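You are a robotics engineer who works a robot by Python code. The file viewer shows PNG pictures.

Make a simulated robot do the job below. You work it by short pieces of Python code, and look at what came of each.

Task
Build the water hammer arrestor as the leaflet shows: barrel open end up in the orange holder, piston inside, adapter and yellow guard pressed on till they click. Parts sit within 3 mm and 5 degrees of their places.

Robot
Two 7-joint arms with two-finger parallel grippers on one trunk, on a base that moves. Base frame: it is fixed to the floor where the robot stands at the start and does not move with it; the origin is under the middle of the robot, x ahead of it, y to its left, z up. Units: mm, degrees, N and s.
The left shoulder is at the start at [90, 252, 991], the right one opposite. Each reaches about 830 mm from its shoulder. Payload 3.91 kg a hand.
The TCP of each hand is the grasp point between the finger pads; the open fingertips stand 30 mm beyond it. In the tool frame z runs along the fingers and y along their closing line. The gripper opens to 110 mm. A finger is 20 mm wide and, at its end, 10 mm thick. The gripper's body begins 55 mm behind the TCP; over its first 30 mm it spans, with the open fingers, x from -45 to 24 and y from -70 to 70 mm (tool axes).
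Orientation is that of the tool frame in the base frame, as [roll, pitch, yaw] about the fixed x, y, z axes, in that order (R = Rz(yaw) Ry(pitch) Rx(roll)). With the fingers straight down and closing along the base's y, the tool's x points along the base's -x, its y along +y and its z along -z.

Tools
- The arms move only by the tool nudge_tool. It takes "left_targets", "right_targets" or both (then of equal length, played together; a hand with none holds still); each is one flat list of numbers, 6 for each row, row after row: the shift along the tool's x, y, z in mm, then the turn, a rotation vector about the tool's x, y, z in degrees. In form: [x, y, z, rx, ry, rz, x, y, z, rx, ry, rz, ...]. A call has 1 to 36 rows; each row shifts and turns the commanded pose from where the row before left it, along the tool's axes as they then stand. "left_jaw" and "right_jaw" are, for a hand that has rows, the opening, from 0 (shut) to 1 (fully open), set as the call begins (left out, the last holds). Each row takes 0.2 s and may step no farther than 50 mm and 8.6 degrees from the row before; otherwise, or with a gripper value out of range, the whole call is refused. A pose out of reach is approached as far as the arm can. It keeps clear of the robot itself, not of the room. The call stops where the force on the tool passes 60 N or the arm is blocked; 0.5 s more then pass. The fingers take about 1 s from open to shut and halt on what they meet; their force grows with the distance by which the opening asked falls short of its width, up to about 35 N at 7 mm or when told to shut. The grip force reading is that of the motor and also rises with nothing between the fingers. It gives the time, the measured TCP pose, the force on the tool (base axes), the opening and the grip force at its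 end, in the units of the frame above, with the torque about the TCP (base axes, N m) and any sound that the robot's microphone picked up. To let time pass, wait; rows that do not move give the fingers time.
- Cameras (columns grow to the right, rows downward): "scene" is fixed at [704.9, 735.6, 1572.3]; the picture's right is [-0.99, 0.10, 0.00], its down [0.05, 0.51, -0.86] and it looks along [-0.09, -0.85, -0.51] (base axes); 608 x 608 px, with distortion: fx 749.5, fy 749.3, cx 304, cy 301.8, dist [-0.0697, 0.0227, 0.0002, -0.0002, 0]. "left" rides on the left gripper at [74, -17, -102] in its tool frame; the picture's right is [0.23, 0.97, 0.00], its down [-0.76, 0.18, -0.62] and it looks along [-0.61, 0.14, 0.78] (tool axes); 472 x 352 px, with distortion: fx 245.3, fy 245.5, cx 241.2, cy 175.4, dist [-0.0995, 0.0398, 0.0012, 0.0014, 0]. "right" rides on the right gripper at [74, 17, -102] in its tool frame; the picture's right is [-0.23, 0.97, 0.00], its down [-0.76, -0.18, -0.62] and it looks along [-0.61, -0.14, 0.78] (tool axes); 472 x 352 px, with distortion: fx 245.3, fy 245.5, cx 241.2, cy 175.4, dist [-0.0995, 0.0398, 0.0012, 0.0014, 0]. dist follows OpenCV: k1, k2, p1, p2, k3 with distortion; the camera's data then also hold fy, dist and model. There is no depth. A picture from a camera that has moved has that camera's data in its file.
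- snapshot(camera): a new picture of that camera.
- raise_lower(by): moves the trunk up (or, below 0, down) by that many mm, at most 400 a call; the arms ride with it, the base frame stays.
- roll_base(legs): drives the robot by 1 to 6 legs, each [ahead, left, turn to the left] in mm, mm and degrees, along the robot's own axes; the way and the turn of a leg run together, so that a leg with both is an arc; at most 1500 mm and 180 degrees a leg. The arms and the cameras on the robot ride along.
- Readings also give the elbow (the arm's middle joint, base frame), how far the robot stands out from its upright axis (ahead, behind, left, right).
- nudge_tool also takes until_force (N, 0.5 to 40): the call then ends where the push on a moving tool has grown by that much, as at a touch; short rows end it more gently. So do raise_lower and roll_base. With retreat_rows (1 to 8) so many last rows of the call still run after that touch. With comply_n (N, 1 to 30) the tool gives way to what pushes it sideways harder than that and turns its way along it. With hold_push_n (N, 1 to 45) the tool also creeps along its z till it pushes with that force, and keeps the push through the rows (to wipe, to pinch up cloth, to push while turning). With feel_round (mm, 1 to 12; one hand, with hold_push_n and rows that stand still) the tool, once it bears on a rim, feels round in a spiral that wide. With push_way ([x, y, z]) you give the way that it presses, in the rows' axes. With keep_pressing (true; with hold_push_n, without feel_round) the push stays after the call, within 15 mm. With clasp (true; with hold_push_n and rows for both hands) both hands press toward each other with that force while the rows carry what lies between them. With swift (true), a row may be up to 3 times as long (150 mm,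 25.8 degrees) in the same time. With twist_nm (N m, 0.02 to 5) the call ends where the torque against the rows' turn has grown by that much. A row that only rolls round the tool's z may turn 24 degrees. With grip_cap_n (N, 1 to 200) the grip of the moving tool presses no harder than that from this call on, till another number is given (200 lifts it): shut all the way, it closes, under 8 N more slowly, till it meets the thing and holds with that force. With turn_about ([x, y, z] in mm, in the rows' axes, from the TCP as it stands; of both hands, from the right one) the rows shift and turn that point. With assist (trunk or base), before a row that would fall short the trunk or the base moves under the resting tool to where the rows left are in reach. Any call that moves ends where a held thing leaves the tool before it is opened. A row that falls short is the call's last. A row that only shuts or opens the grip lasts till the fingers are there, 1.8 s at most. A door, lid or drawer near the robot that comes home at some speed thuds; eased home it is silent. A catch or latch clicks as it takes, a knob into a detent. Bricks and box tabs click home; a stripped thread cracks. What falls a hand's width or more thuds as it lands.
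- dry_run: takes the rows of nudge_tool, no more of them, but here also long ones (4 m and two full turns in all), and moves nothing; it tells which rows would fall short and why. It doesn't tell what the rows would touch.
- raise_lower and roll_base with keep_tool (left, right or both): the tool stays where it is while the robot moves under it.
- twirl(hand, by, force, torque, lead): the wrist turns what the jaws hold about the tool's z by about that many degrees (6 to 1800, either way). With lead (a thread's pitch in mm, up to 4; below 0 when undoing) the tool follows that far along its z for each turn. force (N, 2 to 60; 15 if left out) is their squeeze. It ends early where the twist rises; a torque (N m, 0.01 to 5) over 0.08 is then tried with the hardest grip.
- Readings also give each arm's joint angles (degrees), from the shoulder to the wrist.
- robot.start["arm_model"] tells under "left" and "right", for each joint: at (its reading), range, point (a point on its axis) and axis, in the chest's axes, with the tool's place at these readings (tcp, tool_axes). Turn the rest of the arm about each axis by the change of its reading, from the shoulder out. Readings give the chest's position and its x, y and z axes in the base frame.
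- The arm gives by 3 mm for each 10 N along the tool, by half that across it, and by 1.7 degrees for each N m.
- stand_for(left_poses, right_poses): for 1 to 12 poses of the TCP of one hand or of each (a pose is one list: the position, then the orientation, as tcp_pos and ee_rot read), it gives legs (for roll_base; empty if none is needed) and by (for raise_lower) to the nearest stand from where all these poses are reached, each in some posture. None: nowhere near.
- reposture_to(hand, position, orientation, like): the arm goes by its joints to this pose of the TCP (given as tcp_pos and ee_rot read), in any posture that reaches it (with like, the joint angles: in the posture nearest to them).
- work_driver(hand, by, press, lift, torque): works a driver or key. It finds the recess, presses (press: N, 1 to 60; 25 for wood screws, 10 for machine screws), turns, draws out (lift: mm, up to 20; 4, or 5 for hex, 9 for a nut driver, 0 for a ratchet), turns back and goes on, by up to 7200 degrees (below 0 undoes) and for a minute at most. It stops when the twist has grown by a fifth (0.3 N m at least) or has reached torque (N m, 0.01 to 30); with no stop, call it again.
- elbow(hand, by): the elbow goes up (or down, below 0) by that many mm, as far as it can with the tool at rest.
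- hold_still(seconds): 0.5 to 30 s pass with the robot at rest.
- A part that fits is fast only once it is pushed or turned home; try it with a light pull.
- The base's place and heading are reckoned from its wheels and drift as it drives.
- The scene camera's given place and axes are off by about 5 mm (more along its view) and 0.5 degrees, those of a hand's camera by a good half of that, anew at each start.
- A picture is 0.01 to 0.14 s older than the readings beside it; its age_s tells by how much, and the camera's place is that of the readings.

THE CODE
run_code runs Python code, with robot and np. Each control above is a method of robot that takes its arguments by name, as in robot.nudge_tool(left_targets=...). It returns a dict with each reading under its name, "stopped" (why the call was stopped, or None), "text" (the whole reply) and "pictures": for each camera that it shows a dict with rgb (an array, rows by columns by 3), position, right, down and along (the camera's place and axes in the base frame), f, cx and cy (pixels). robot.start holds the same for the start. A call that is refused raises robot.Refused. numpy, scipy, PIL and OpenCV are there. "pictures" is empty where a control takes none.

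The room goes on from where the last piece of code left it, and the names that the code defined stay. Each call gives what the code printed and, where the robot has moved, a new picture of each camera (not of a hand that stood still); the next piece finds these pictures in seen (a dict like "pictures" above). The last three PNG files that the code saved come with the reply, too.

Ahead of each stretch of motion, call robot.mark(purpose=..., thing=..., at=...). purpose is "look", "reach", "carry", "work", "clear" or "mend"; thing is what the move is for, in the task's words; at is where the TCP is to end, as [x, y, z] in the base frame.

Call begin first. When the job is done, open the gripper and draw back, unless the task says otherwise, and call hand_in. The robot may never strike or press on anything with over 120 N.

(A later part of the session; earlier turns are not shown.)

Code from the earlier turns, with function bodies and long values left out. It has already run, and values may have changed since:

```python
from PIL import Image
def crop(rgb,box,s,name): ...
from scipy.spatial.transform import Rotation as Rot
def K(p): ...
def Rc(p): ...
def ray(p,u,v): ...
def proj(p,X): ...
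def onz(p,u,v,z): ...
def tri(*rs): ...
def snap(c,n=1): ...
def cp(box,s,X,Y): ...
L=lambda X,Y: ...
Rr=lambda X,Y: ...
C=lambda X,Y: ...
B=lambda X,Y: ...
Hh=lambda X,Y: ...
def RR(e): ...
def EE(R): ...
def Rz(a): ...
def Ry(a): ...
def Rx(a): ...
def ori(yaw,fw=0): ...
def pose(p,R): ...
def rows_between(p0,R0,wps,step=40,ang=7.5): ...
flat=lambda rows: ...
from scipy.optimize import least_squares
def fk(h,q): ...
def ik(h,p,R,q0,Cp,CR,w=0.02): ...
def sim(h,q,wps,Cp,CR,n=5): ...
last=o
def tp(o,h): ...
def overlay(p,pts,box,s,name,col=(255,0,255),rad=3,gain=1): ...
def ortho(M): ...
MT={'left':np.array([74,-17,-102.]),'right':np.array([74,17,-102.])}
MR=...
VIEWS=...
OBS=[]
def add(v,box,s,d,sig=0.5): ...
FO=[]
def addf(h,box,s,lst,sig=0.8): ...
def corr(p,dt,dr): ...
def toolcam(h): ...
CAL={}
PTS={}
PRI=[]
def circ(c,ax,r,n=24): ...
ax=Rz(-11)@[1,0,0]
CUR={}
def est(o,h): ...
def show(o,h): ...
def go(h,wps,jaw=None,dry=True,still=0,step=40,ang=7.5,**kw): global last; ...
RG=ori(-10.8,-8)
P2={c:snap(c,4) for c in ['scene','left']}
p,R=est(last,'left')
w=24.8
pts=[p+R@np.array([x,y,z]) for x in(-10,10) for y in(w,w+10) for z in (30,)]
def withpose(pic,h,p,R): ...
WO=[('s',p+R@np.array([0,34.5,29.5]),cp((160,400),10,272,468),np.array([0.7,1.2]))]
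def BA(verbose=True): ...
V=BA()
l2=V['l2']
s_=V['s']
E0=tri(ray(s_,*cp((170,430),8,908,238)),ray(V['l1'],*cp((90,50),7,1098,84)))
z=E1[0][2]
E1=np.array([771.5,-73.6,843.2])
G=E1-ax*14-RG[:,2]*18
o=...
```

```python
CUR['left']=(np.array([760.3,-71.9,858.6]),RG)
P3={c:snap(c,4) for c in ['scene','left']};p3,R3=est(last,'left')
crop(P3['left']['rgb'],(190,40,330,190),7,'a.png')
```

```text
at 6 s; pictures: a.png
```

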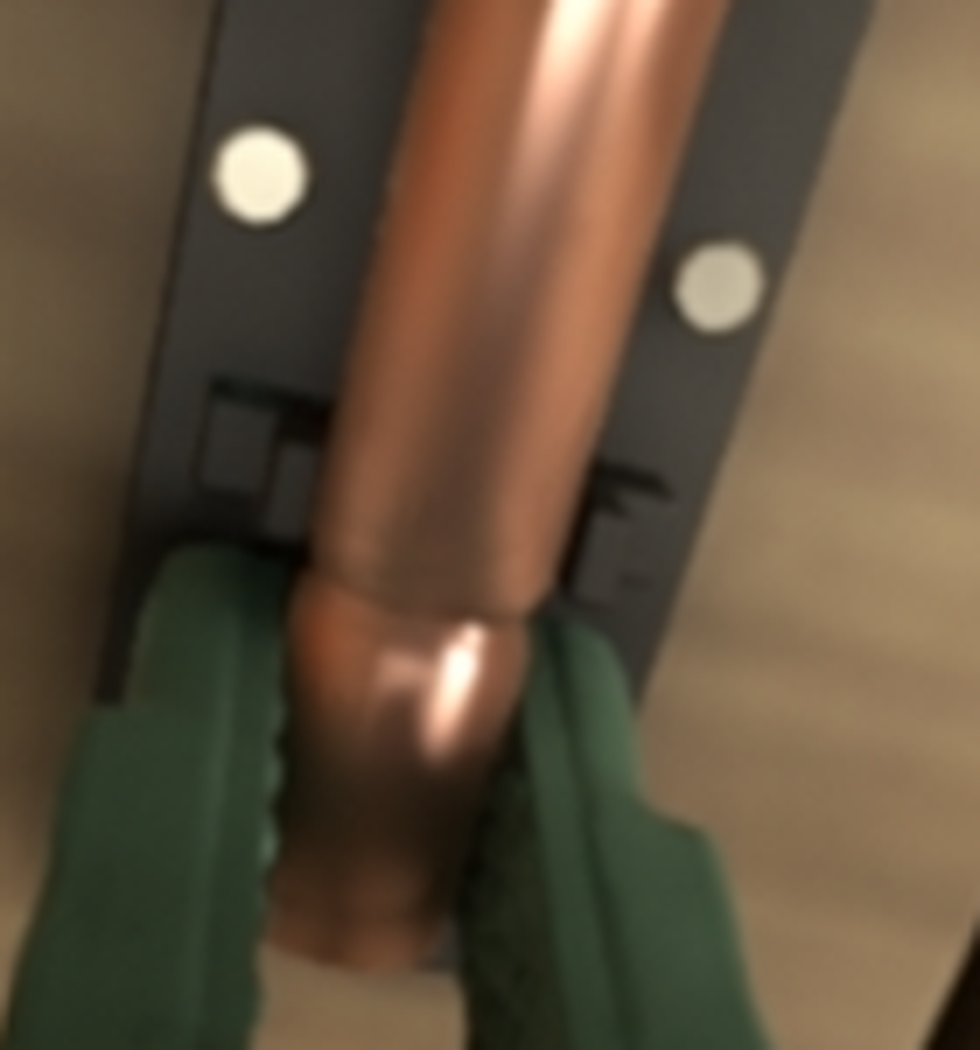

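```python
VIEWS['l3']=('left',withpose(P3['left'],'left',p3,R3),1)
add('l3',(190,40),7,dict(cs_m=(261,175),cs_p=(719,286)))
V=BA();l3=V['l3'];l2=V['l2'];s_=V['s']
E1=tri(ray(s_,*cp((170,430),8,168,193)),ray(l2,*cp((170,20),7,481,712)))[0]
E0=tri(ray(s_,*cp((170,430),8,908,238)),ray(V['l1'],*cp((90,50),7,1098,84)))[0];print(E1,E0)
tl=corr(toolcam('left'),*CAL['left'])
for a,b in [((315,530),(562,580)),((418,20),(704,75))]:
    A_,B_=[onz(l3,*cp((190,40),7,*q),E1[2]) for q in(a,b)];print((A_+B_)/2,np.linalg.norm(A_-B_),R3.T@((A_+B_)/2-p3))
print('in tool',R3.T@(E1-p3),R3.T@(E0-p3))
print('holder',PTS['hole'],(PTS['hf_m']+PTS['hn_p'])/2)
```

```text
rms 0.47445622768153095 max 1.8492972760673283 od [-0.98, -0.43, -0.02] [-0.1  0.7]
scene [ 2.  -0.1  9.2] [-0.23, 0.39, -0.15]
left [-2.1  0.7 -1.5] [-0.03, 0.38, 0.01]
right [-1.6  1.3  1.4] [-0.22, 0.09, 0.07]
ada [ 496.7 -530.9  858.6] [1.5 1.6 2.8]
cs_m [714.3 -81.8 825.8] [0.6 0.5 1.9]
cs_p [721.4 -44.5 826.2] [0.6 0.6 1.5]
gua [ 619.  -621.5  836.7] [1.9 2.2 3. ]
hf_m [ 732.4 -287.4  880. ] [1.  1.  1.7]
hn_m [ 678.  -276.7  880. ] [1.  0.9 1.7]
hn_p [ 688.5 -222.4  881.5] [1.  1.3 2. ]
hole [ 710.8 -255.1  881.5] [1.  1.5 2.1]
hs_p [ 718.7 -216.2  826. ] [0.8 1.1 1.8]
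pf_m [ 781.  -100.6  823.7] [0.8 0.7 1.7]
pf_p [790.9 -52.1 823.7] [0.8 0.7 1.6]
pis [ 588.6 -459.3  844.7] [1.4 1.3 2.4]
pn_m [645.6 -74.5 822.1] [1.1 0.9 2.3]
pn_p [653.5 -26.2 823.7] [0.9 0.9 1.7]
[771.8 -73.4 843. ] [643.6 -49.8 842.9]
[739.4 -67.5 843. ] 19.49978373430723 [19.1  0.4 17.3]
[703.5 -61.4 843. ] 19.872398429739697 [55.1 -0.4 22.3]
in tool [-13.6   0.8  12.7] [115.5  -0.6  30.9]
holder [ 710.8 -255.1  881.5] [ 710.5 -254.9  880.8]
at 6 s; pictures: none, as the robot has not moved
```

```python
tip=np.array([115.5,-0.3,30.9]);HOLE=np.array([710.7,-255.0,881.])
RF=ori(-32,82);print(RF@np.array([128.9,0,18.2]))
p0,R0=CUR['left'];t0=p0+R0@tip
t1=t0+[0,0,45];t2=HOLE+[0,0,18]
rv=Rot.from_matrix(R0.T@RF).as_rotvec()
wps=[(p0+[0,0,15],R0),(p0+[0,0,45],R0)]
N=14
for i in range(1,N+1):
    s=i/N;Ri=R0@Rot.from_rotvec(rv*s).as_matrix();t=t1+(t2-t1)*s+[0,0,14*np.sin(np.pi*s**1.5)]
    wps.append((t-Ri@tip,Ri))
wps.append((HOLE+[0,0,8]-RF@tip,RF))
print([w[0] for w in wps])
robot.mark(purpose="carry",thing="barrel",at=[float(x) for x in HOLE+[0,0,-50]-RF@tip])
o=go('left',wps)
```

```text
[   0.1   -0.  -130.2]
[array([760.3, -71.9, 873.6]), array([760.3, -71.9, 903.6]), array([762.4, -88.1, 918.2]), array([ 763.1, -103.6,  933.2]), array([ 762.5, -118.6,  948.1]), array([ 760.7, -132.9,  962.6]), array([ 757.6, -146.7,  976.4]), array([ 753.5, -159.8,  989.1]), array([ 748.5, -172.3, 1000.5]), array([ 742.6, -184.3, 1010. ]), array([ 736.1, -195.8, 1017.4]), array([ 729. , -206.8, 1022.5]), array([ 721.6, -217.4, 1025. ]), array([ 713.9, -227.6, 1024.9]), array([ 706.2, -237.4, 1022.4]), array([ 698.5, -247. , 1017.7]), array([ 698.5, -247. , 1007.7])]
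stopped: None
  time_s: 10.3
  left_tcp_pos: [697.9, -246.4, 1007.3]
  left_ee_rot: [-178.5, 82.0, 149.1]
  left_wrist_force: [0.1, 0.2, -0.8]
  left_moment: [-0.02, 0.04, 0.02]
  left_gripper_width: 17.5
  left_finger_force: 35.0
  left_joint angles: [137.4, -9.7, -91.6, 94.8, 17.9, -78.9, 93.0]
  left_elbow: [622.9, 150.5, 1050.8]
  left joints allow a turn about the tool's z of: [0.0, -110.0]
  stands out: [570.0, 321.0, 315.0, 590.0]
  chest position: [271.7, 30.8, 1002.5]
  est [ 697.2 -247.1 1007. ] cmd [ 698.5 -247.  1007.7] rot err [-0.2  0.1 -0.3]
at 10 s; pictures: scene, left
```

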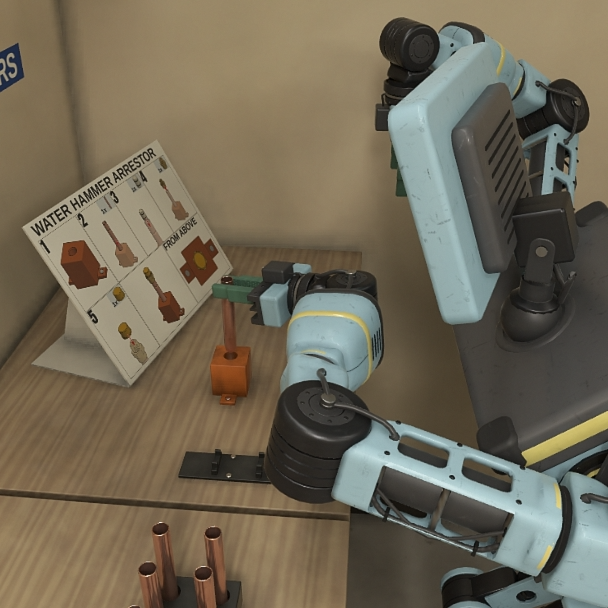

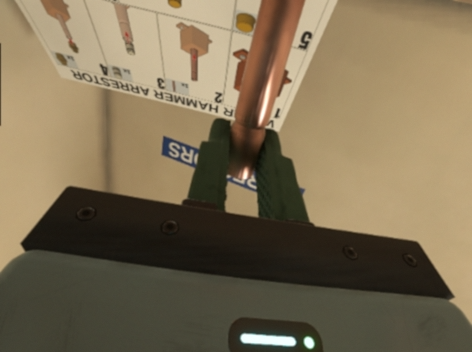

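```python
P4={c:snap(c,4) for c in ['scene','left','right']};p4,R4=est(last,'left')
def cc(P,c): return corr(P[c],*CAL[c])
tt=p4+R4@tip;top=p4+R4@np.array([-13.4,.2,12.7]);print(tt,top)
pts=circ(HOLE,[0,0,1],11.6)+circ(top,[0,0,1],9.7)+circ(tt+[0,0,8],[0,0,1],9.7,8)+[tt]
Image.fromarray(np.hstack([overlay(cc(P4,'scene'),q,(200,265,265,385),9,None,rad=2) for q in(pts,[])])).save('a.png')
overlay(cc(P4,'right'),pts,(310,120,450,230),7,'b.png',rad=2)
Image.fromarray(np.hstack([overlay(q['left'],[],(200,0,320,190),5,None) for q in(P3,P4)])).save('c.png')
```

```text
[ 709.1 -255.6  888.4] [ 709.5 -254.6 1018.5]
at 10 s; pictures: a.png, b.png, c.png
```

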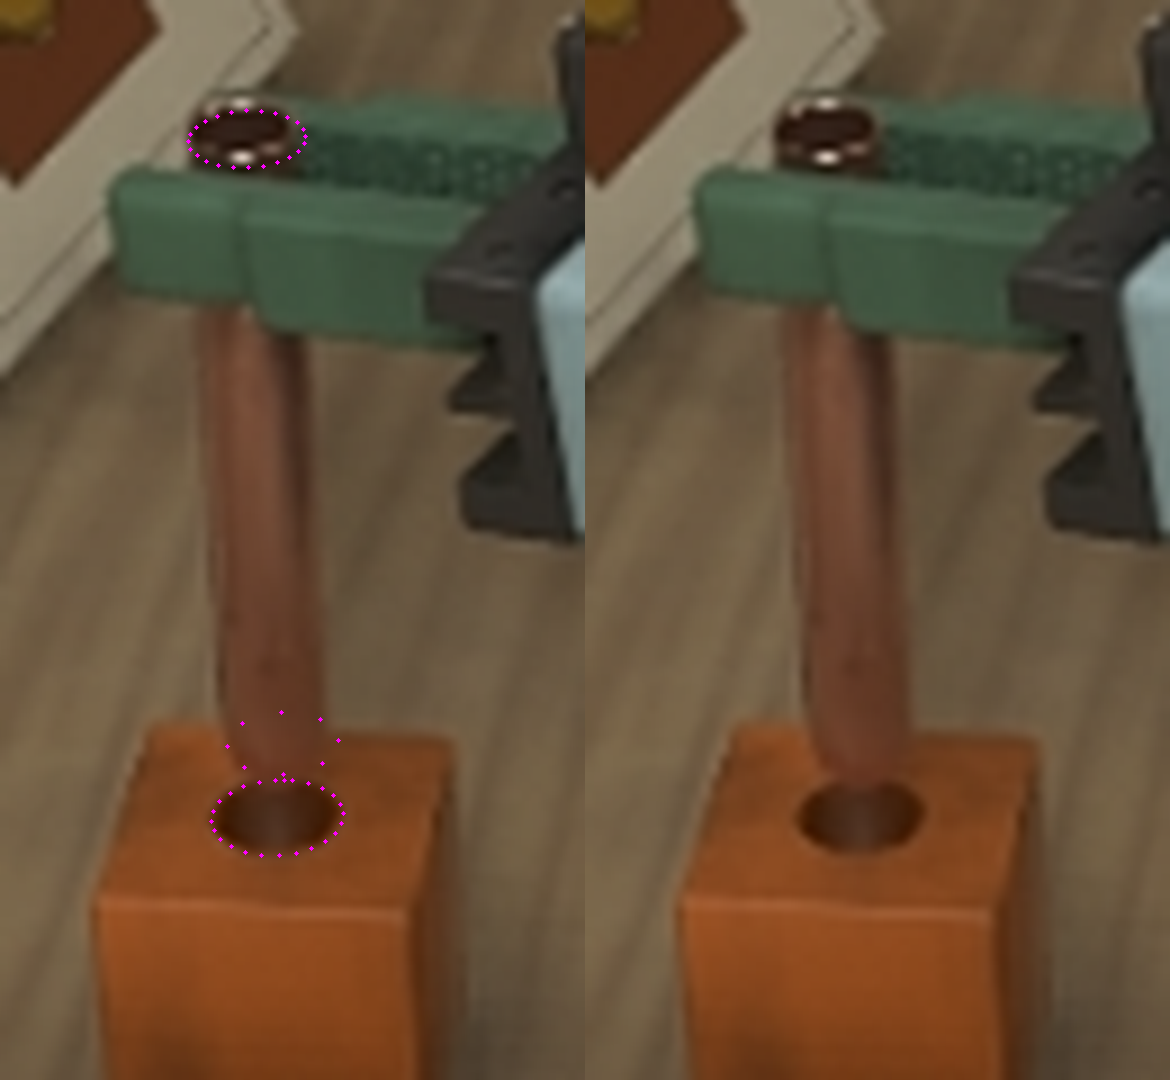

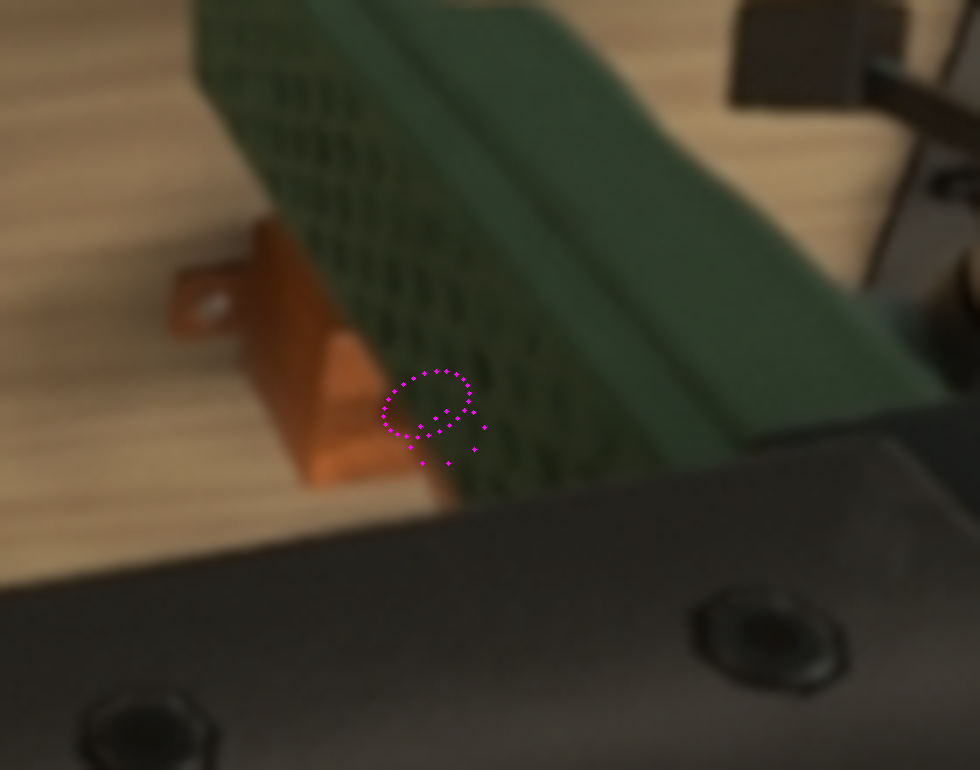

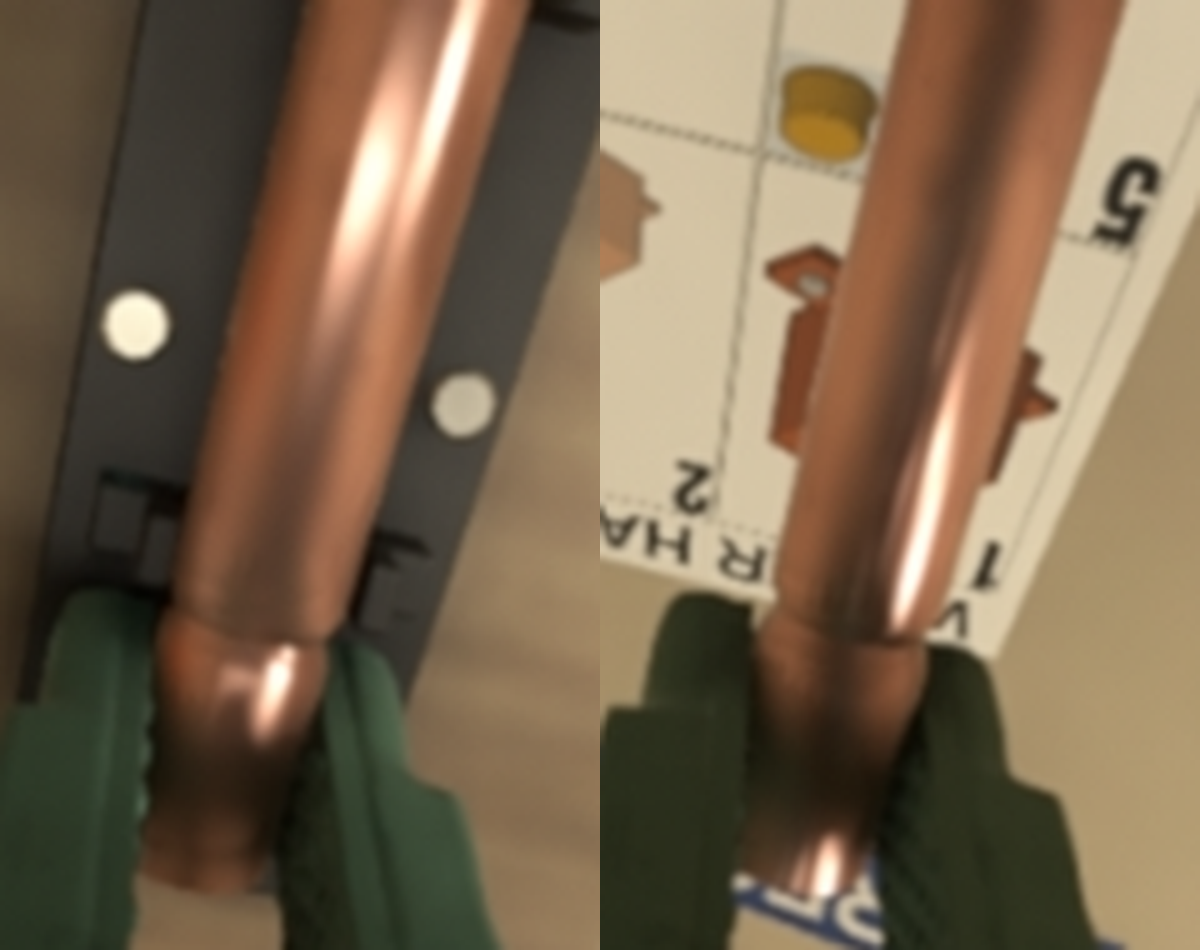

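```python
p,R=CUR['left']
o=go('left',[(p+[0,0,-66],R,4)],until_force=8)
print(last['left_tcp_pos'], CUR['left'][0]+CUR['left'][1]@tip)
```

```text
stopped: stopped in row 17 (left hand): the force on the tool changed by as much as was asked; the commanded pose now lies on the row's line, as far along as the tool got
  time_s: 14.3
  left_tcp_pos: [696.4, -246.0, 949.6]
  left_ee_rot: [-178.7, 82.2, 149.1]
  left_wrist_force: [0.2, -1.1, 0.5]
  left_moment: [-0.11, -0.07, -0.03]
  left_gripper_width: 17.5
  left_finger_force: 35.2
  left_joint angles: [131.8, -10.1, -96.8, 95.4, 11.2, -79.4, 97.1]
  left_elbow: [626.7, 144.8, 1017.4]
  left joints allow a turn about the tool's z of: [10.0, -120.0]
  stands out: [570.0, 321.0, 316.0, 591.0]
  chest position: [271.5, 30.6, 1003.0]
  stopped in row 17 (left hand): the force on the tool changed by as much as was asked; the commanded pose now lies on the row's line, as far along as the tool got
  est [ 696.6 -246.9  950.6] cmd [ 696.6 -246.9  950.6] rot err [0. 0. 0.]
[696.4, -246.0, 949.6] [ 708.8 -255.4  831.9]
at 14 s; pictures: scene, left
```

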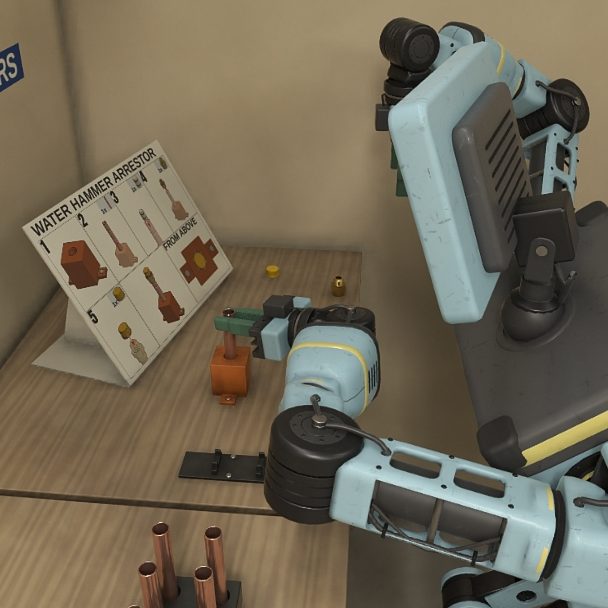

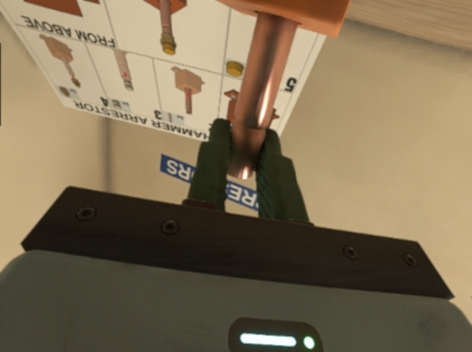

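```python
P5={c:snap(c,3) for c in ['scene','left']};p5,R5=CUR['left']
crop(P5['left']['rgb'][::-1,::-1],(130,200,472,352),3.5,'a.png')
Cp=np.array(last['chest position']);CR=np.array(last['chest axes']).T
for T,Rk in (([630,-120,1010],ori(-58,65)),([625,-135,1030],ori(-52,55)),([615,-150,1030],ori(-45,50))):
    sim('left',np.array(last['left_joint angles']),[(p5-R5[:,2]*40+[0,0,5],R5),(T,Rk)],Cp,CR)
    print(proj(withpose(P5['left'],'left',np.array(T),Rk),[[710,-255,962],[710,-255,1000],[710,-255,881]]))
```

```text
[ 663.1 -225.7  961. ] q [133.   -8.9 -95.5 103.8  12.4 -86.6  97.7] err 0.0/0.0 elb [ 630.1  153.8 1026.6]
   [ 630. -120. 1010.] q [141.2  19.3 -83.9 125.5  47.3 -60.6  74. ] err 0.0/0.0 elb [ 642.3  316.6 1077.9]
[[232.9  94.8]
 [226.1 128.8]
 [248.4  18.3]]
   [ 663.1 -225.7  961. ] q [133.   -8.9 -95.5 103.8  12.4 -86.6  97.7] err 0.0/0.0 elb [ 630.1  153.8 1026.6]
   [ 625. -135. 1030.] q [141.   11.  -75.3 117.   60.7 -75.3  68.3] err 0.0/0.0 elb [ 643.   269.1 1083.1]
[[228.9 100.1]
 [222.4 133.9]
 [242.6  29.4]]
   [ 663.1 -225.7  961. ] q [133.   -8.9 -95.5 103.8  12.4 -86.6  97.7] err 0.0/0.0 elb [ 630.1  153.8 1026.6]
   [ 615. -150. 1030.] q [140.3   3.3 -72.2 111.7  62.3 -86.5  71.9] err 0.0/0.0 elb [ 639.4  225.  1081. ]
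[[226.6 111.2]
 [220.3 144.8]
 [239.5  43.3]]
at 14 s; pictures: a.png
```

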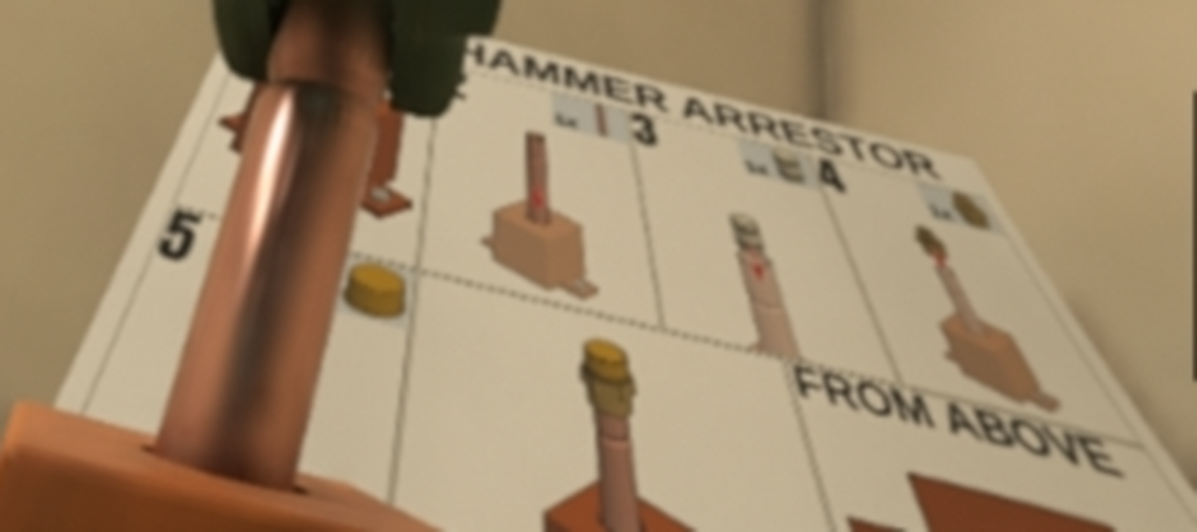

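```python
robot.mark(purpose="clear",thing="barrel",at=[625,-132,1020])
rows=[[0]*6]*2+rows_between(p5,R5,[(p5-R5[:,2]*40+[0,0,5],R5,20),([625,-132,1020],ori(-53,62))])
d=robot.dry_run(left_targets=flat(rows));print(d['text'])
if 'every row' in d['text']:
    last=robot.nudge_tool(left_targets=flat(rows),left_jaw=0.55);show(last,'left');CUR['left']=(np.array([625,-132,1020.]),ori(-53,62))
```

```text
every row is in reach
stopped: None
  time_s: 17.1
  left_tcp_pos: [626.4, -132.9, 1019.5]
  left_ee_rot: [-179.9, 62.1, 127.6]
  left_wrist_force: [-0.3, -0.7, -0.4]
  left_moment: [0.0, 0.01, 0.01]
  left_gripper_width: 60.3
  left_finger_force: 0.0
  left_joint angles: [140.6, 13.7, -79.6, 122.1, 50.8, -70.7, 74.4]
  left_elbow: [643.5, 281.1, 1079.5]
  left joints allow a turn about the tool's z of: [110.0, -150.0]
  stands out: [497.0, 321.0, 369.0, 591.0]
  chest position: [270.7, 31.1, 1002.6]
at 17 s; pictures: scene, left
```

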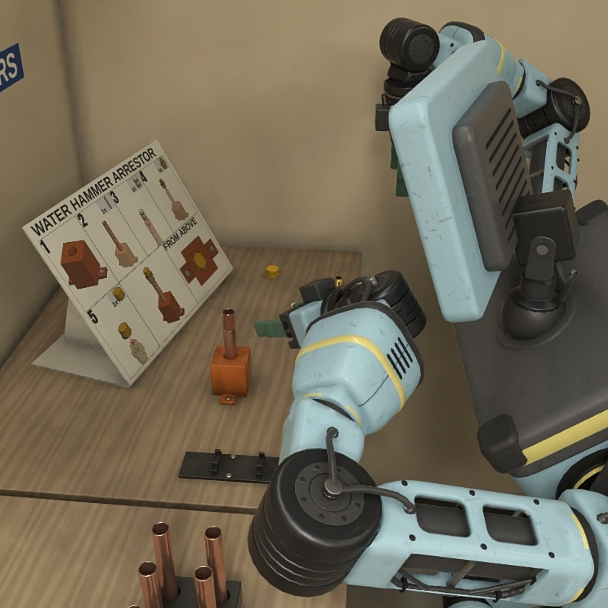

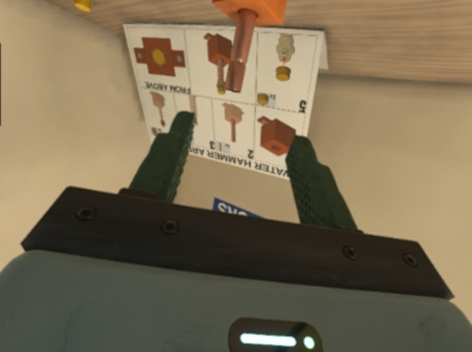

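```python
P6={c:snap(c,4) for c in ['scene','left']};p6,R6=est(last,'left')
RD=ori(-11)
robot.mark(purpose="reach",thing="piston",at=[588.6,-459.3,866])
o=go('right',[([588.6,-459.3,900],RD)],jaw=0.4)
P7={c:snap(c,4) for c in ['right']};p7,R7=est(last,'right')
crop(P6['left']['rgb'],(200,0,300,110),8,'a.png')
crop(P6['scene']['rgb'],(200,295,265,380),11,'b.png')
overlay(cc(P7,'right'),circ(PTS['pis'],[0,0,1],8.5),(170,60,320,190),7,'c.png',rad=2)
```

```text
stopped: None
  time_s: 19.2
  right_tcp_pos: [589.3, -456.6, 899.2]
  right_ee_rot: [179.8, 0.1, 169.1]
  right_wrist_force: [0.9, 0.3, 0.1]
  right_moment: [0.01, -0.01, -0.02]
  right_gripper_width: 44.4
  right_finger_force: 0.0
  right_joint angles: [20.5, 122.5, 11.0, 108.5, 118.3, -74.2, 25.3]
  right_elbow: [290.4, -508.6, 1158.0]
  right joints allow a turn about the tool's z of: [160.0, -200.0]
  stands out: [503.0, 321.0, 369.0, 608.0]
  chest position: [271.0, 31.1, 1002.4]
  est [ 589.3 -456.9  899.8] cmd [ 588.6 -459.3  900. ] rot err [ 0.2 -0.1  0.1]
at 19 s; pictures: scene, right, a.png, b.png, c.png
```

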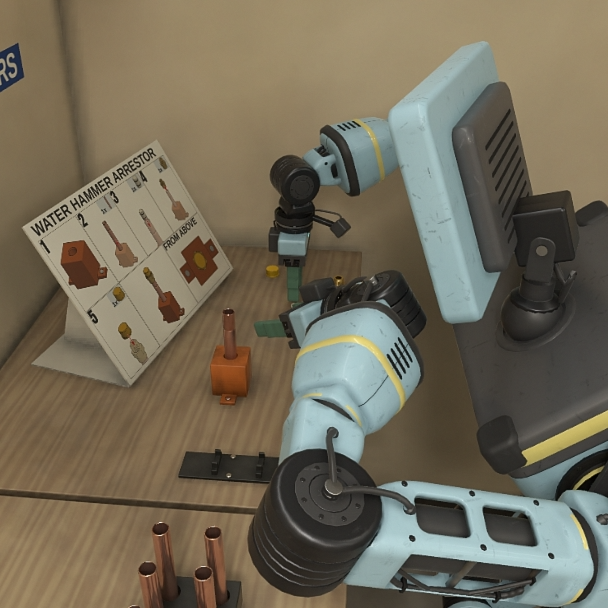

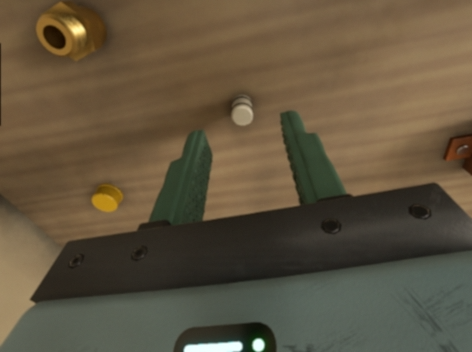

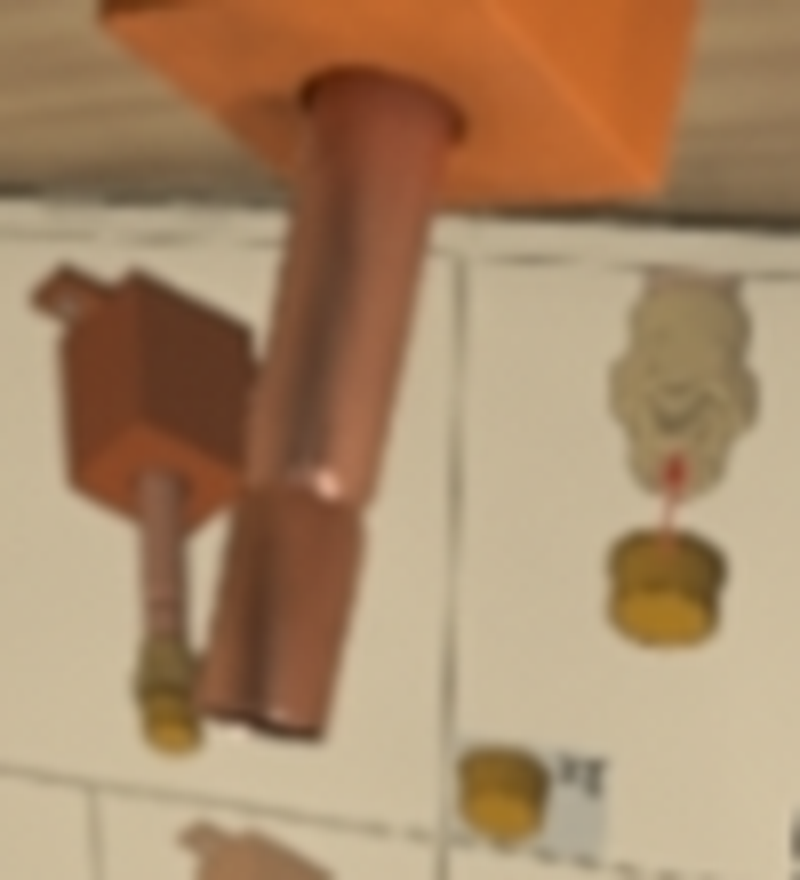

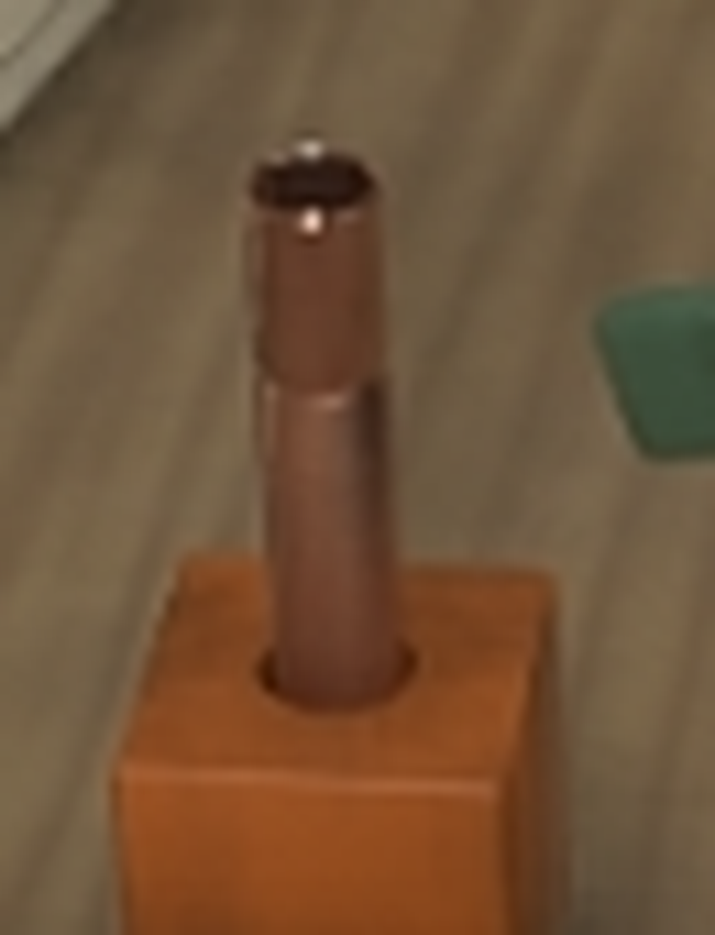

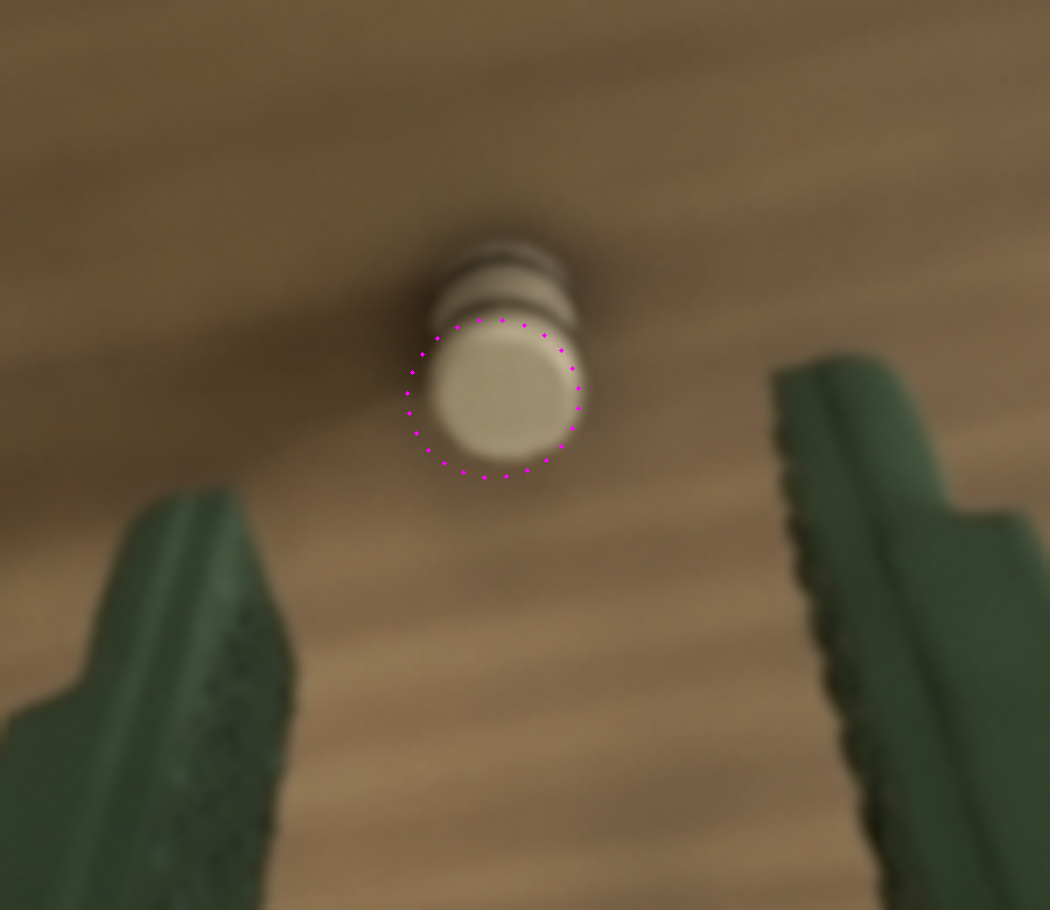

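```python
overlay(P7['right'],[],(25,0,120,70),10,'a.png',gain=1.4)
overlay(P7['right'],[],(80,170,135,225),12,'b.png',gain=1.4)
overlay(P7['right'],[],(430,120,472,180),12,'c.png',gain=1.4)
```

```text
at 19 s; pictures: a.png, b.png, c.png
```

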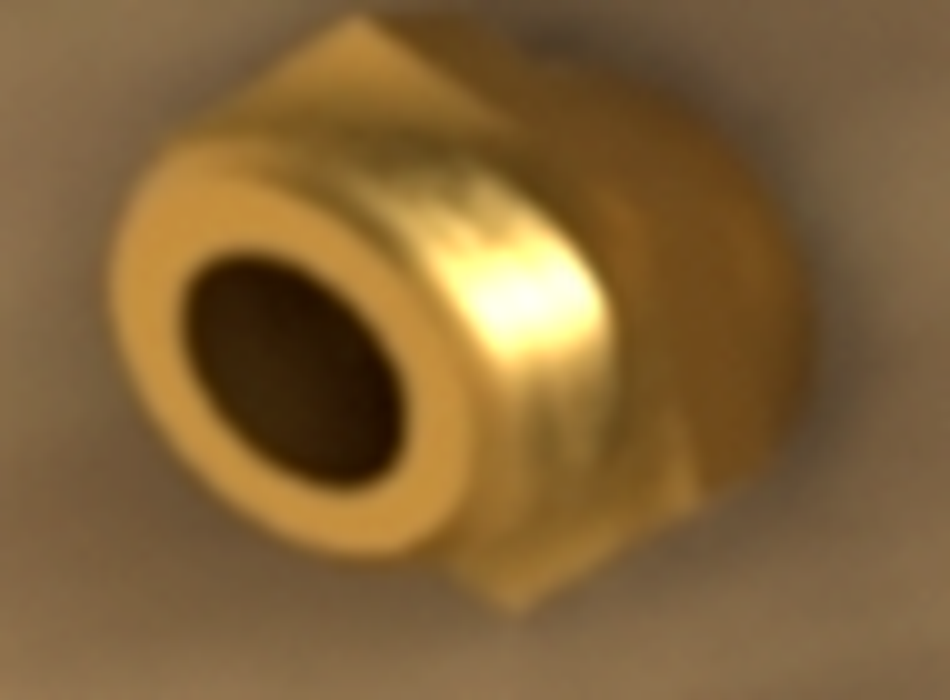

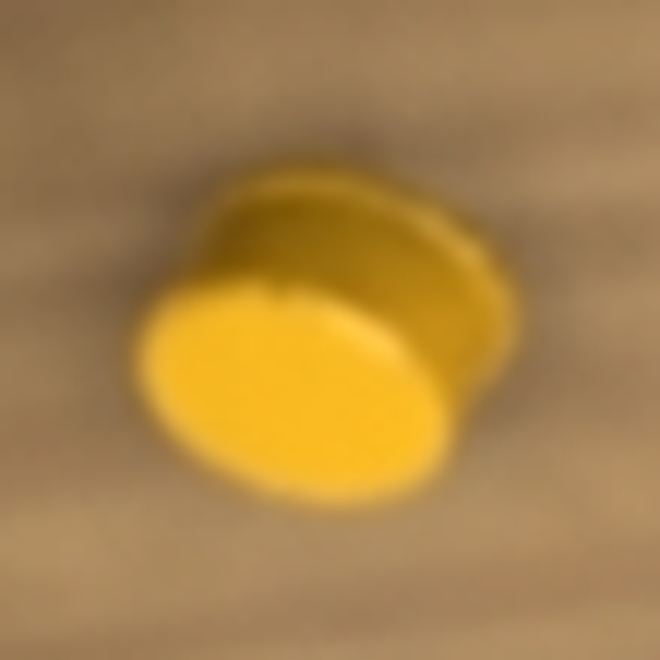

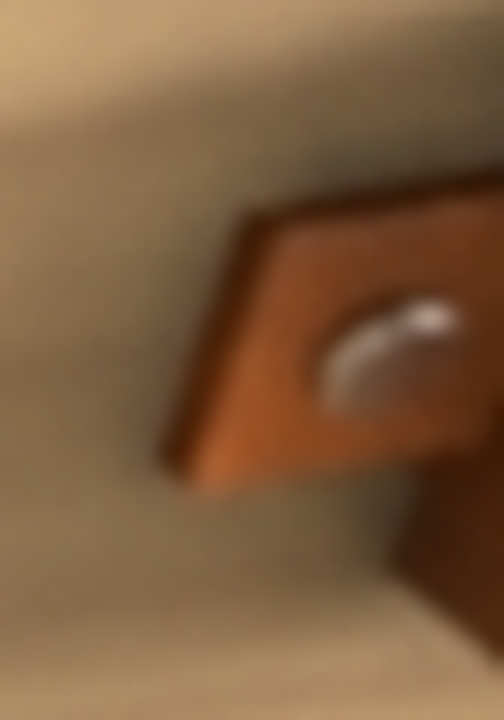

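```python
VIEWS['r7']=('right',withpose(P7['right'],'right',p7,R7),1)
VIEWS['l6']=('left',withpose(P6['left'],'left',p6,R6),1)
add('r7',(170,60),7,dict(pis=(507,390)))
add('r7',(25,0),10,dict(ada=(294,371)))
add('r7',(80,170),12,dict(gua=(294,395)))
add('r7',(430,120),12,dict(hs_m=(395,358)),0.8)
add('r1',(320,90),7,dict(hs_m=(145,517)),0.7)
addf('right',(170,60),7,[((10,-22.1,30),(229,482)),((-10,-22.1,30),(299,665)),((10,22.1,30),(770,372))])
add('l6',(200,0),8,dict(btop=(260,729),hole=(383,112),hf_p=(662,192),hn_m=(100,20)),0.6)
add('s',(200,295),11,dict(btop=(312,184)))
V=BA();r7=V['r7'];s_=V['s']
def diam(v,box,s,qs,z):
    P=np.array([onz(v,*cp(box,s,*q),z) for q in qs])[:,:2]
    c=np.linalg.lstsq(np.c_[2*P,np.ones(len(P))],(P**2).sum(1),rcond=None)[0];return c[:2],round(2*np.sqrt(c[2]+c[0]**2+c[1]**2),1)
print(diam(r7,(170,60),7,[(431,390),(584,388),(507,461),(455,443),(560,443)],PTS['pis'][2]-1))
print(diam(r7,(25,0),10,[(108,280),(200,165),(470,430),(370,558),(200,475)],PTS['ada'][2]))
print(diam(r7,(80,170),12,[(137,360),(250,283),(452,430),(340,505)],PTS['gua'][2]))
for z in (843,846,849):
    a=onz(r7,*cp((25,0),10,360,12),z);b=onz(r7,*cp((25,0),10,515,617),z);c=onz(r7,*cp((25,0),10,705,497),z);print(z,a,b,c,(a+b)/2,np.linalg.norm(a-b),np.degrees(np.arctan2(*(b-a)[[1,0]])))
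zt=820
pts=circ([*PTS['pis'][:2],zt],[0,0,1],7.8)+circ([*PTS['ada'][:2],zt],[0,0,1],12.5)+circ([*PTS['gua'][:2],zt],[0,0,1],14)
overlay(s_,pts,(255,255,355,325),10,'a.png',rad=2)
overlay(r7,pts,(20,0,280,230),4.5,'b.png',rad=1)
```

```text
rms 0.5010095356369695 max 2.5015260682694067 od [-1.0, 0.68, -0.08] [0.  0.8]
scene [ 2.5 -1.3 12.5] [-0.36, 0.35, -0.11]
left [-2.2  0.5 -1.3] [-0.05, 0.4, 0.02]
right [-1.6  1.4  1.6] [-0.14, 0.13, 0.09]
ada [ 497.3 -530.3  855.9] [0.8 1.  1.5]
btop [ 710.8 -254.7  961.9] [1.  1.5 1. ]
cs_m [714.3 -81.5 825.8] [0.6 0.5 1.6]
cs_p [721.5 -44.1 825.9] [0.6 0.6 1.3]
gua [ 619.6 -621.4  834.1] [1.2 1.7 1.8]
hf_m [ 732.6 -286.8  879.1] [0.8 0.9 1.2]
hf_p [ 742.7 -232.6  879.8] [1.  1.4 1.2]
hn_m [ 678.5 -276.   879.3] [0.7 0.8 1. ]
hn_p [ 688.8 -222.1  880.4] [0.8 1.3 1.6]
hole [ 711.1 -255.2  879.9] [0.8 1.2 1.2]
hs_m [ 703.  -294.   827.1] [3.3 2.2 3.4]
hs_p [ 718.8 -215.9  825.2] [0.7 1.1 1.5]
pf_m [ 781.  -100.2  823.4] [0.8 0.6 1.4]
pf_p [790.9 -51.7 823.5] [0.8 0.7 1.4]
pis [ 589.  -458.4  842.8] [0.9 0.7 1.5]
pn_m [645.5 -73.9 822.2] [1.  0.9 2. ]
pn_p [653.7 -25.7 823.4] [0.8 0.9 1.5]
(array([ 589.7, -458.6]), np.float64(15.4))
(array([ 497.3, -530.2]), np.float64(18.5))
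(array([ 619.8, -621.4]), np.float64(25.8))
843 [ 484.5 -521.1  843. ] [ 511.2 -537.7  843. ] [ 511.2 -521.7  843. ] [ 497.8 -529.4  843. ] 31.475815113451976 -31.918343362305983
846 [ 485.1 -519.4  846. ] [ 511.4 -535.7  846. ] [ 511.4 -519.9  846. ] [ 498.3 -527.5  846. ] 30.881015748568657 -31.91834336230585
849 [ 485.8 -517.7  849. ] [ 511.5 -533.7  849. ] [ 511.6 -518.2  849. ] [ 498.7 -525.7  849. ] 30.286216383685552 -31.918343362305958
at 19 s; pictures: a.png, b.png
```

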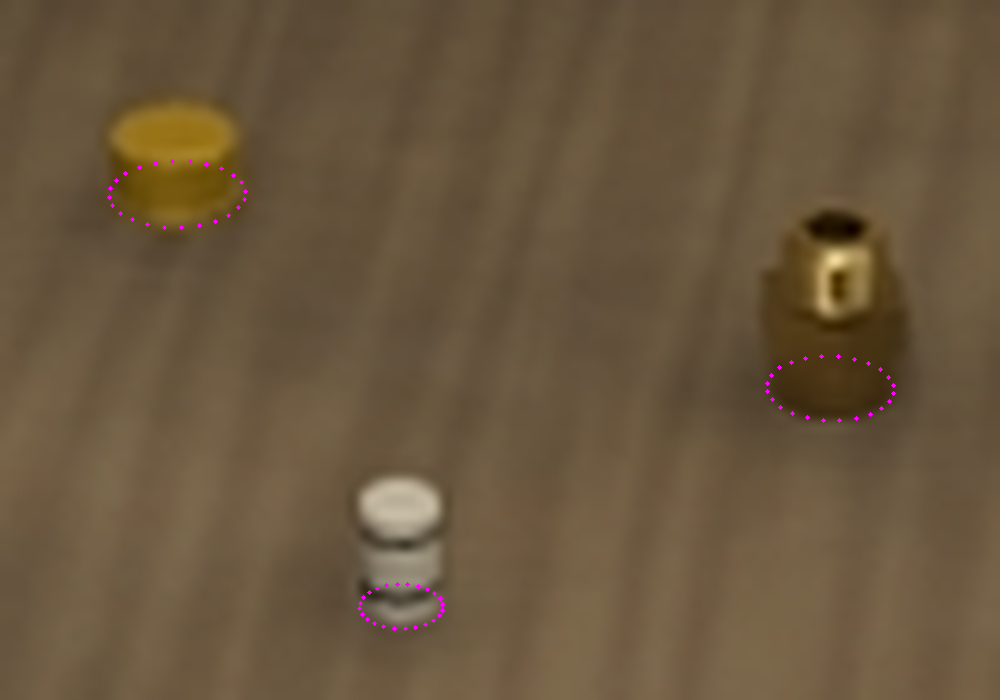

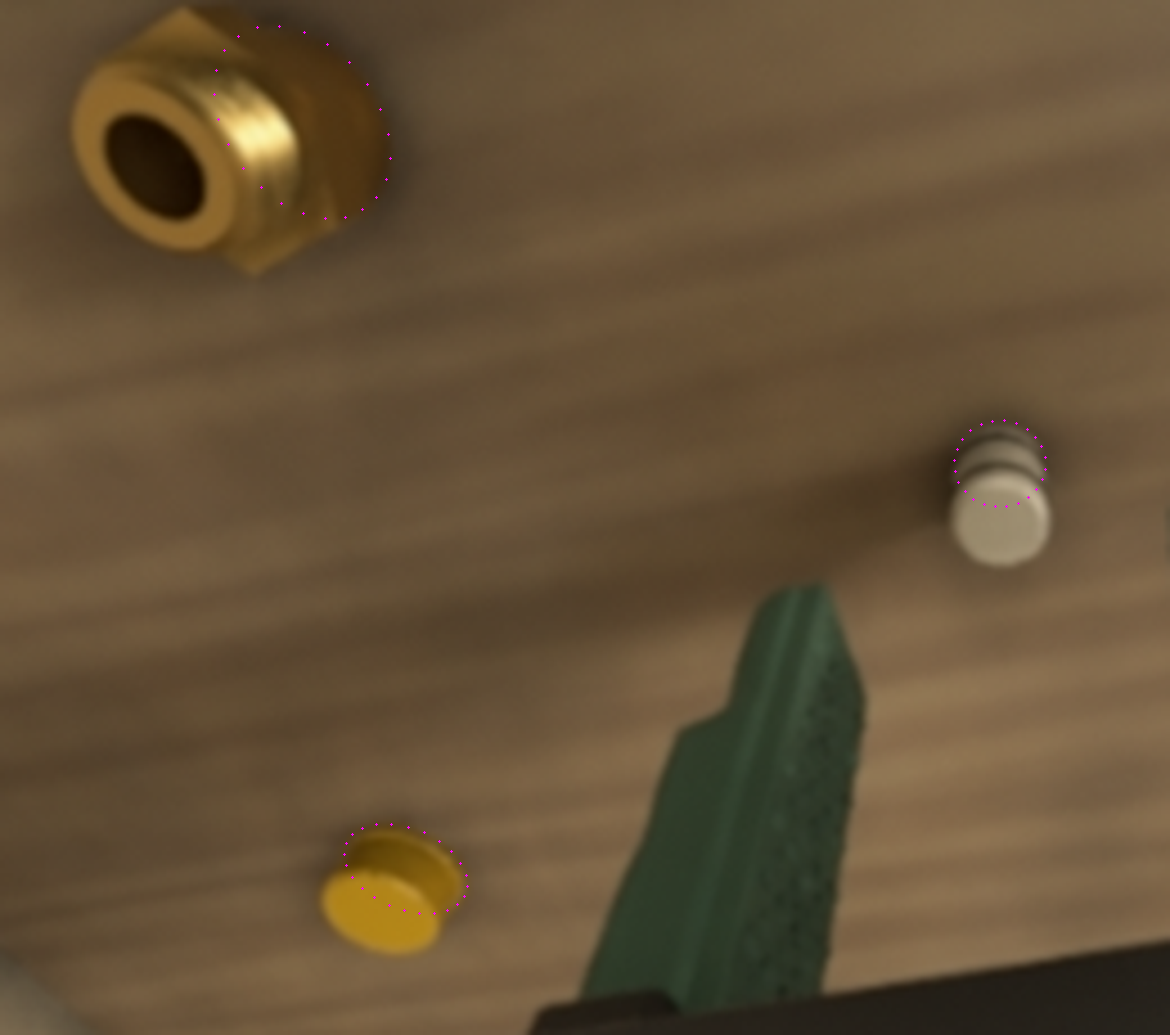

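```python
CUR['right']=(np.array([589.1,-457.4,899.9]),RD)
robot.mark(purpose="reach",thing="piston",at=[589.2,-458.5,863])
o=go('right',[([589.2,-458.5,863],RD,15)])
if o and not o['stopped']:
    P8a={'right':snap('right',3)};p8a,R8a=est(last,'right')
    o=go('right',[],jaw=0,still=1,dry=False,grip_cap_n=25)
P8={'right':snap('right',4)};p8,R8=est(last,'right')
Image.fromarray(np.hstack([overlay(cc(q,'right'),circ(PTS['pis'],[0,0,1],7.7),(195,95,285,185),7,None,rad=2,gain=1.3) for q in(P8a,P8)])).save('a.png')
```

```text
stopped: None
  time_s: 20.2
  right_tcp_pos: [587.9, -459.0, 865.0]
  right_ee_rot: [179.8, 0.2, 169.1]
  right_wrist_force: [-0.8, 0.0, 0.1]
  right_moment: [-0.05, 0.02, 0.0]
  right_gripper_width: 44.4
  right_finger_force: 0.1
  right_joint angles: [17.3, 120.9, 9.6, 110.3, 114.7, -69.8, 26.7]
  right_elbow: [298.2, -511.5, 1146.4]
  right joints allow a turn about the tool's z of: [160.0, -200.0]
  stands out: [503.0, 321.0, 369.0, 613.0]
  chest position: [271.1, 31.2, 1002.4]
  est [ 588.1 -459.5  864.4] cmd [ 589.2 -458.5  863. ] rot err [ 0.2 -0.2  0.1]
stopped: None
  time_s: 21.7
  right_tcp_pos: [587.8, -458.9, 865.0]
  right_ee_rot: [179.8, 0.2, 169.1]
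  right_wrist_force: [0.5, -0.2, 0.2]
  right_mean force: [-0.1, 0.02, -0.13]
  right_moment: [0.02, 0.0, 0.0]
  right_gripper_width: 14.9
  right_finger_force: 15.8
  right_joint angles: [17.4, 120.9, 9.6, 110.3, 114.7, -69.8, 26.7]
  right_elbow: [298.2, -511.5, 1146.4]
  right joints allow a turn about the tool's z of: [160.0, -200.0]
  stands out: [503.0, 321.0, 369.0, 613.0]
  chest position: [271.0, 31.2, 1002.4]
  est [ 588.  -459.4  864.4] cmd [ 589.2 -458.5  863. ] rot err [ 0.2 -0.2  0.1]
at 22 s; pictures: scene, right, a.png
```

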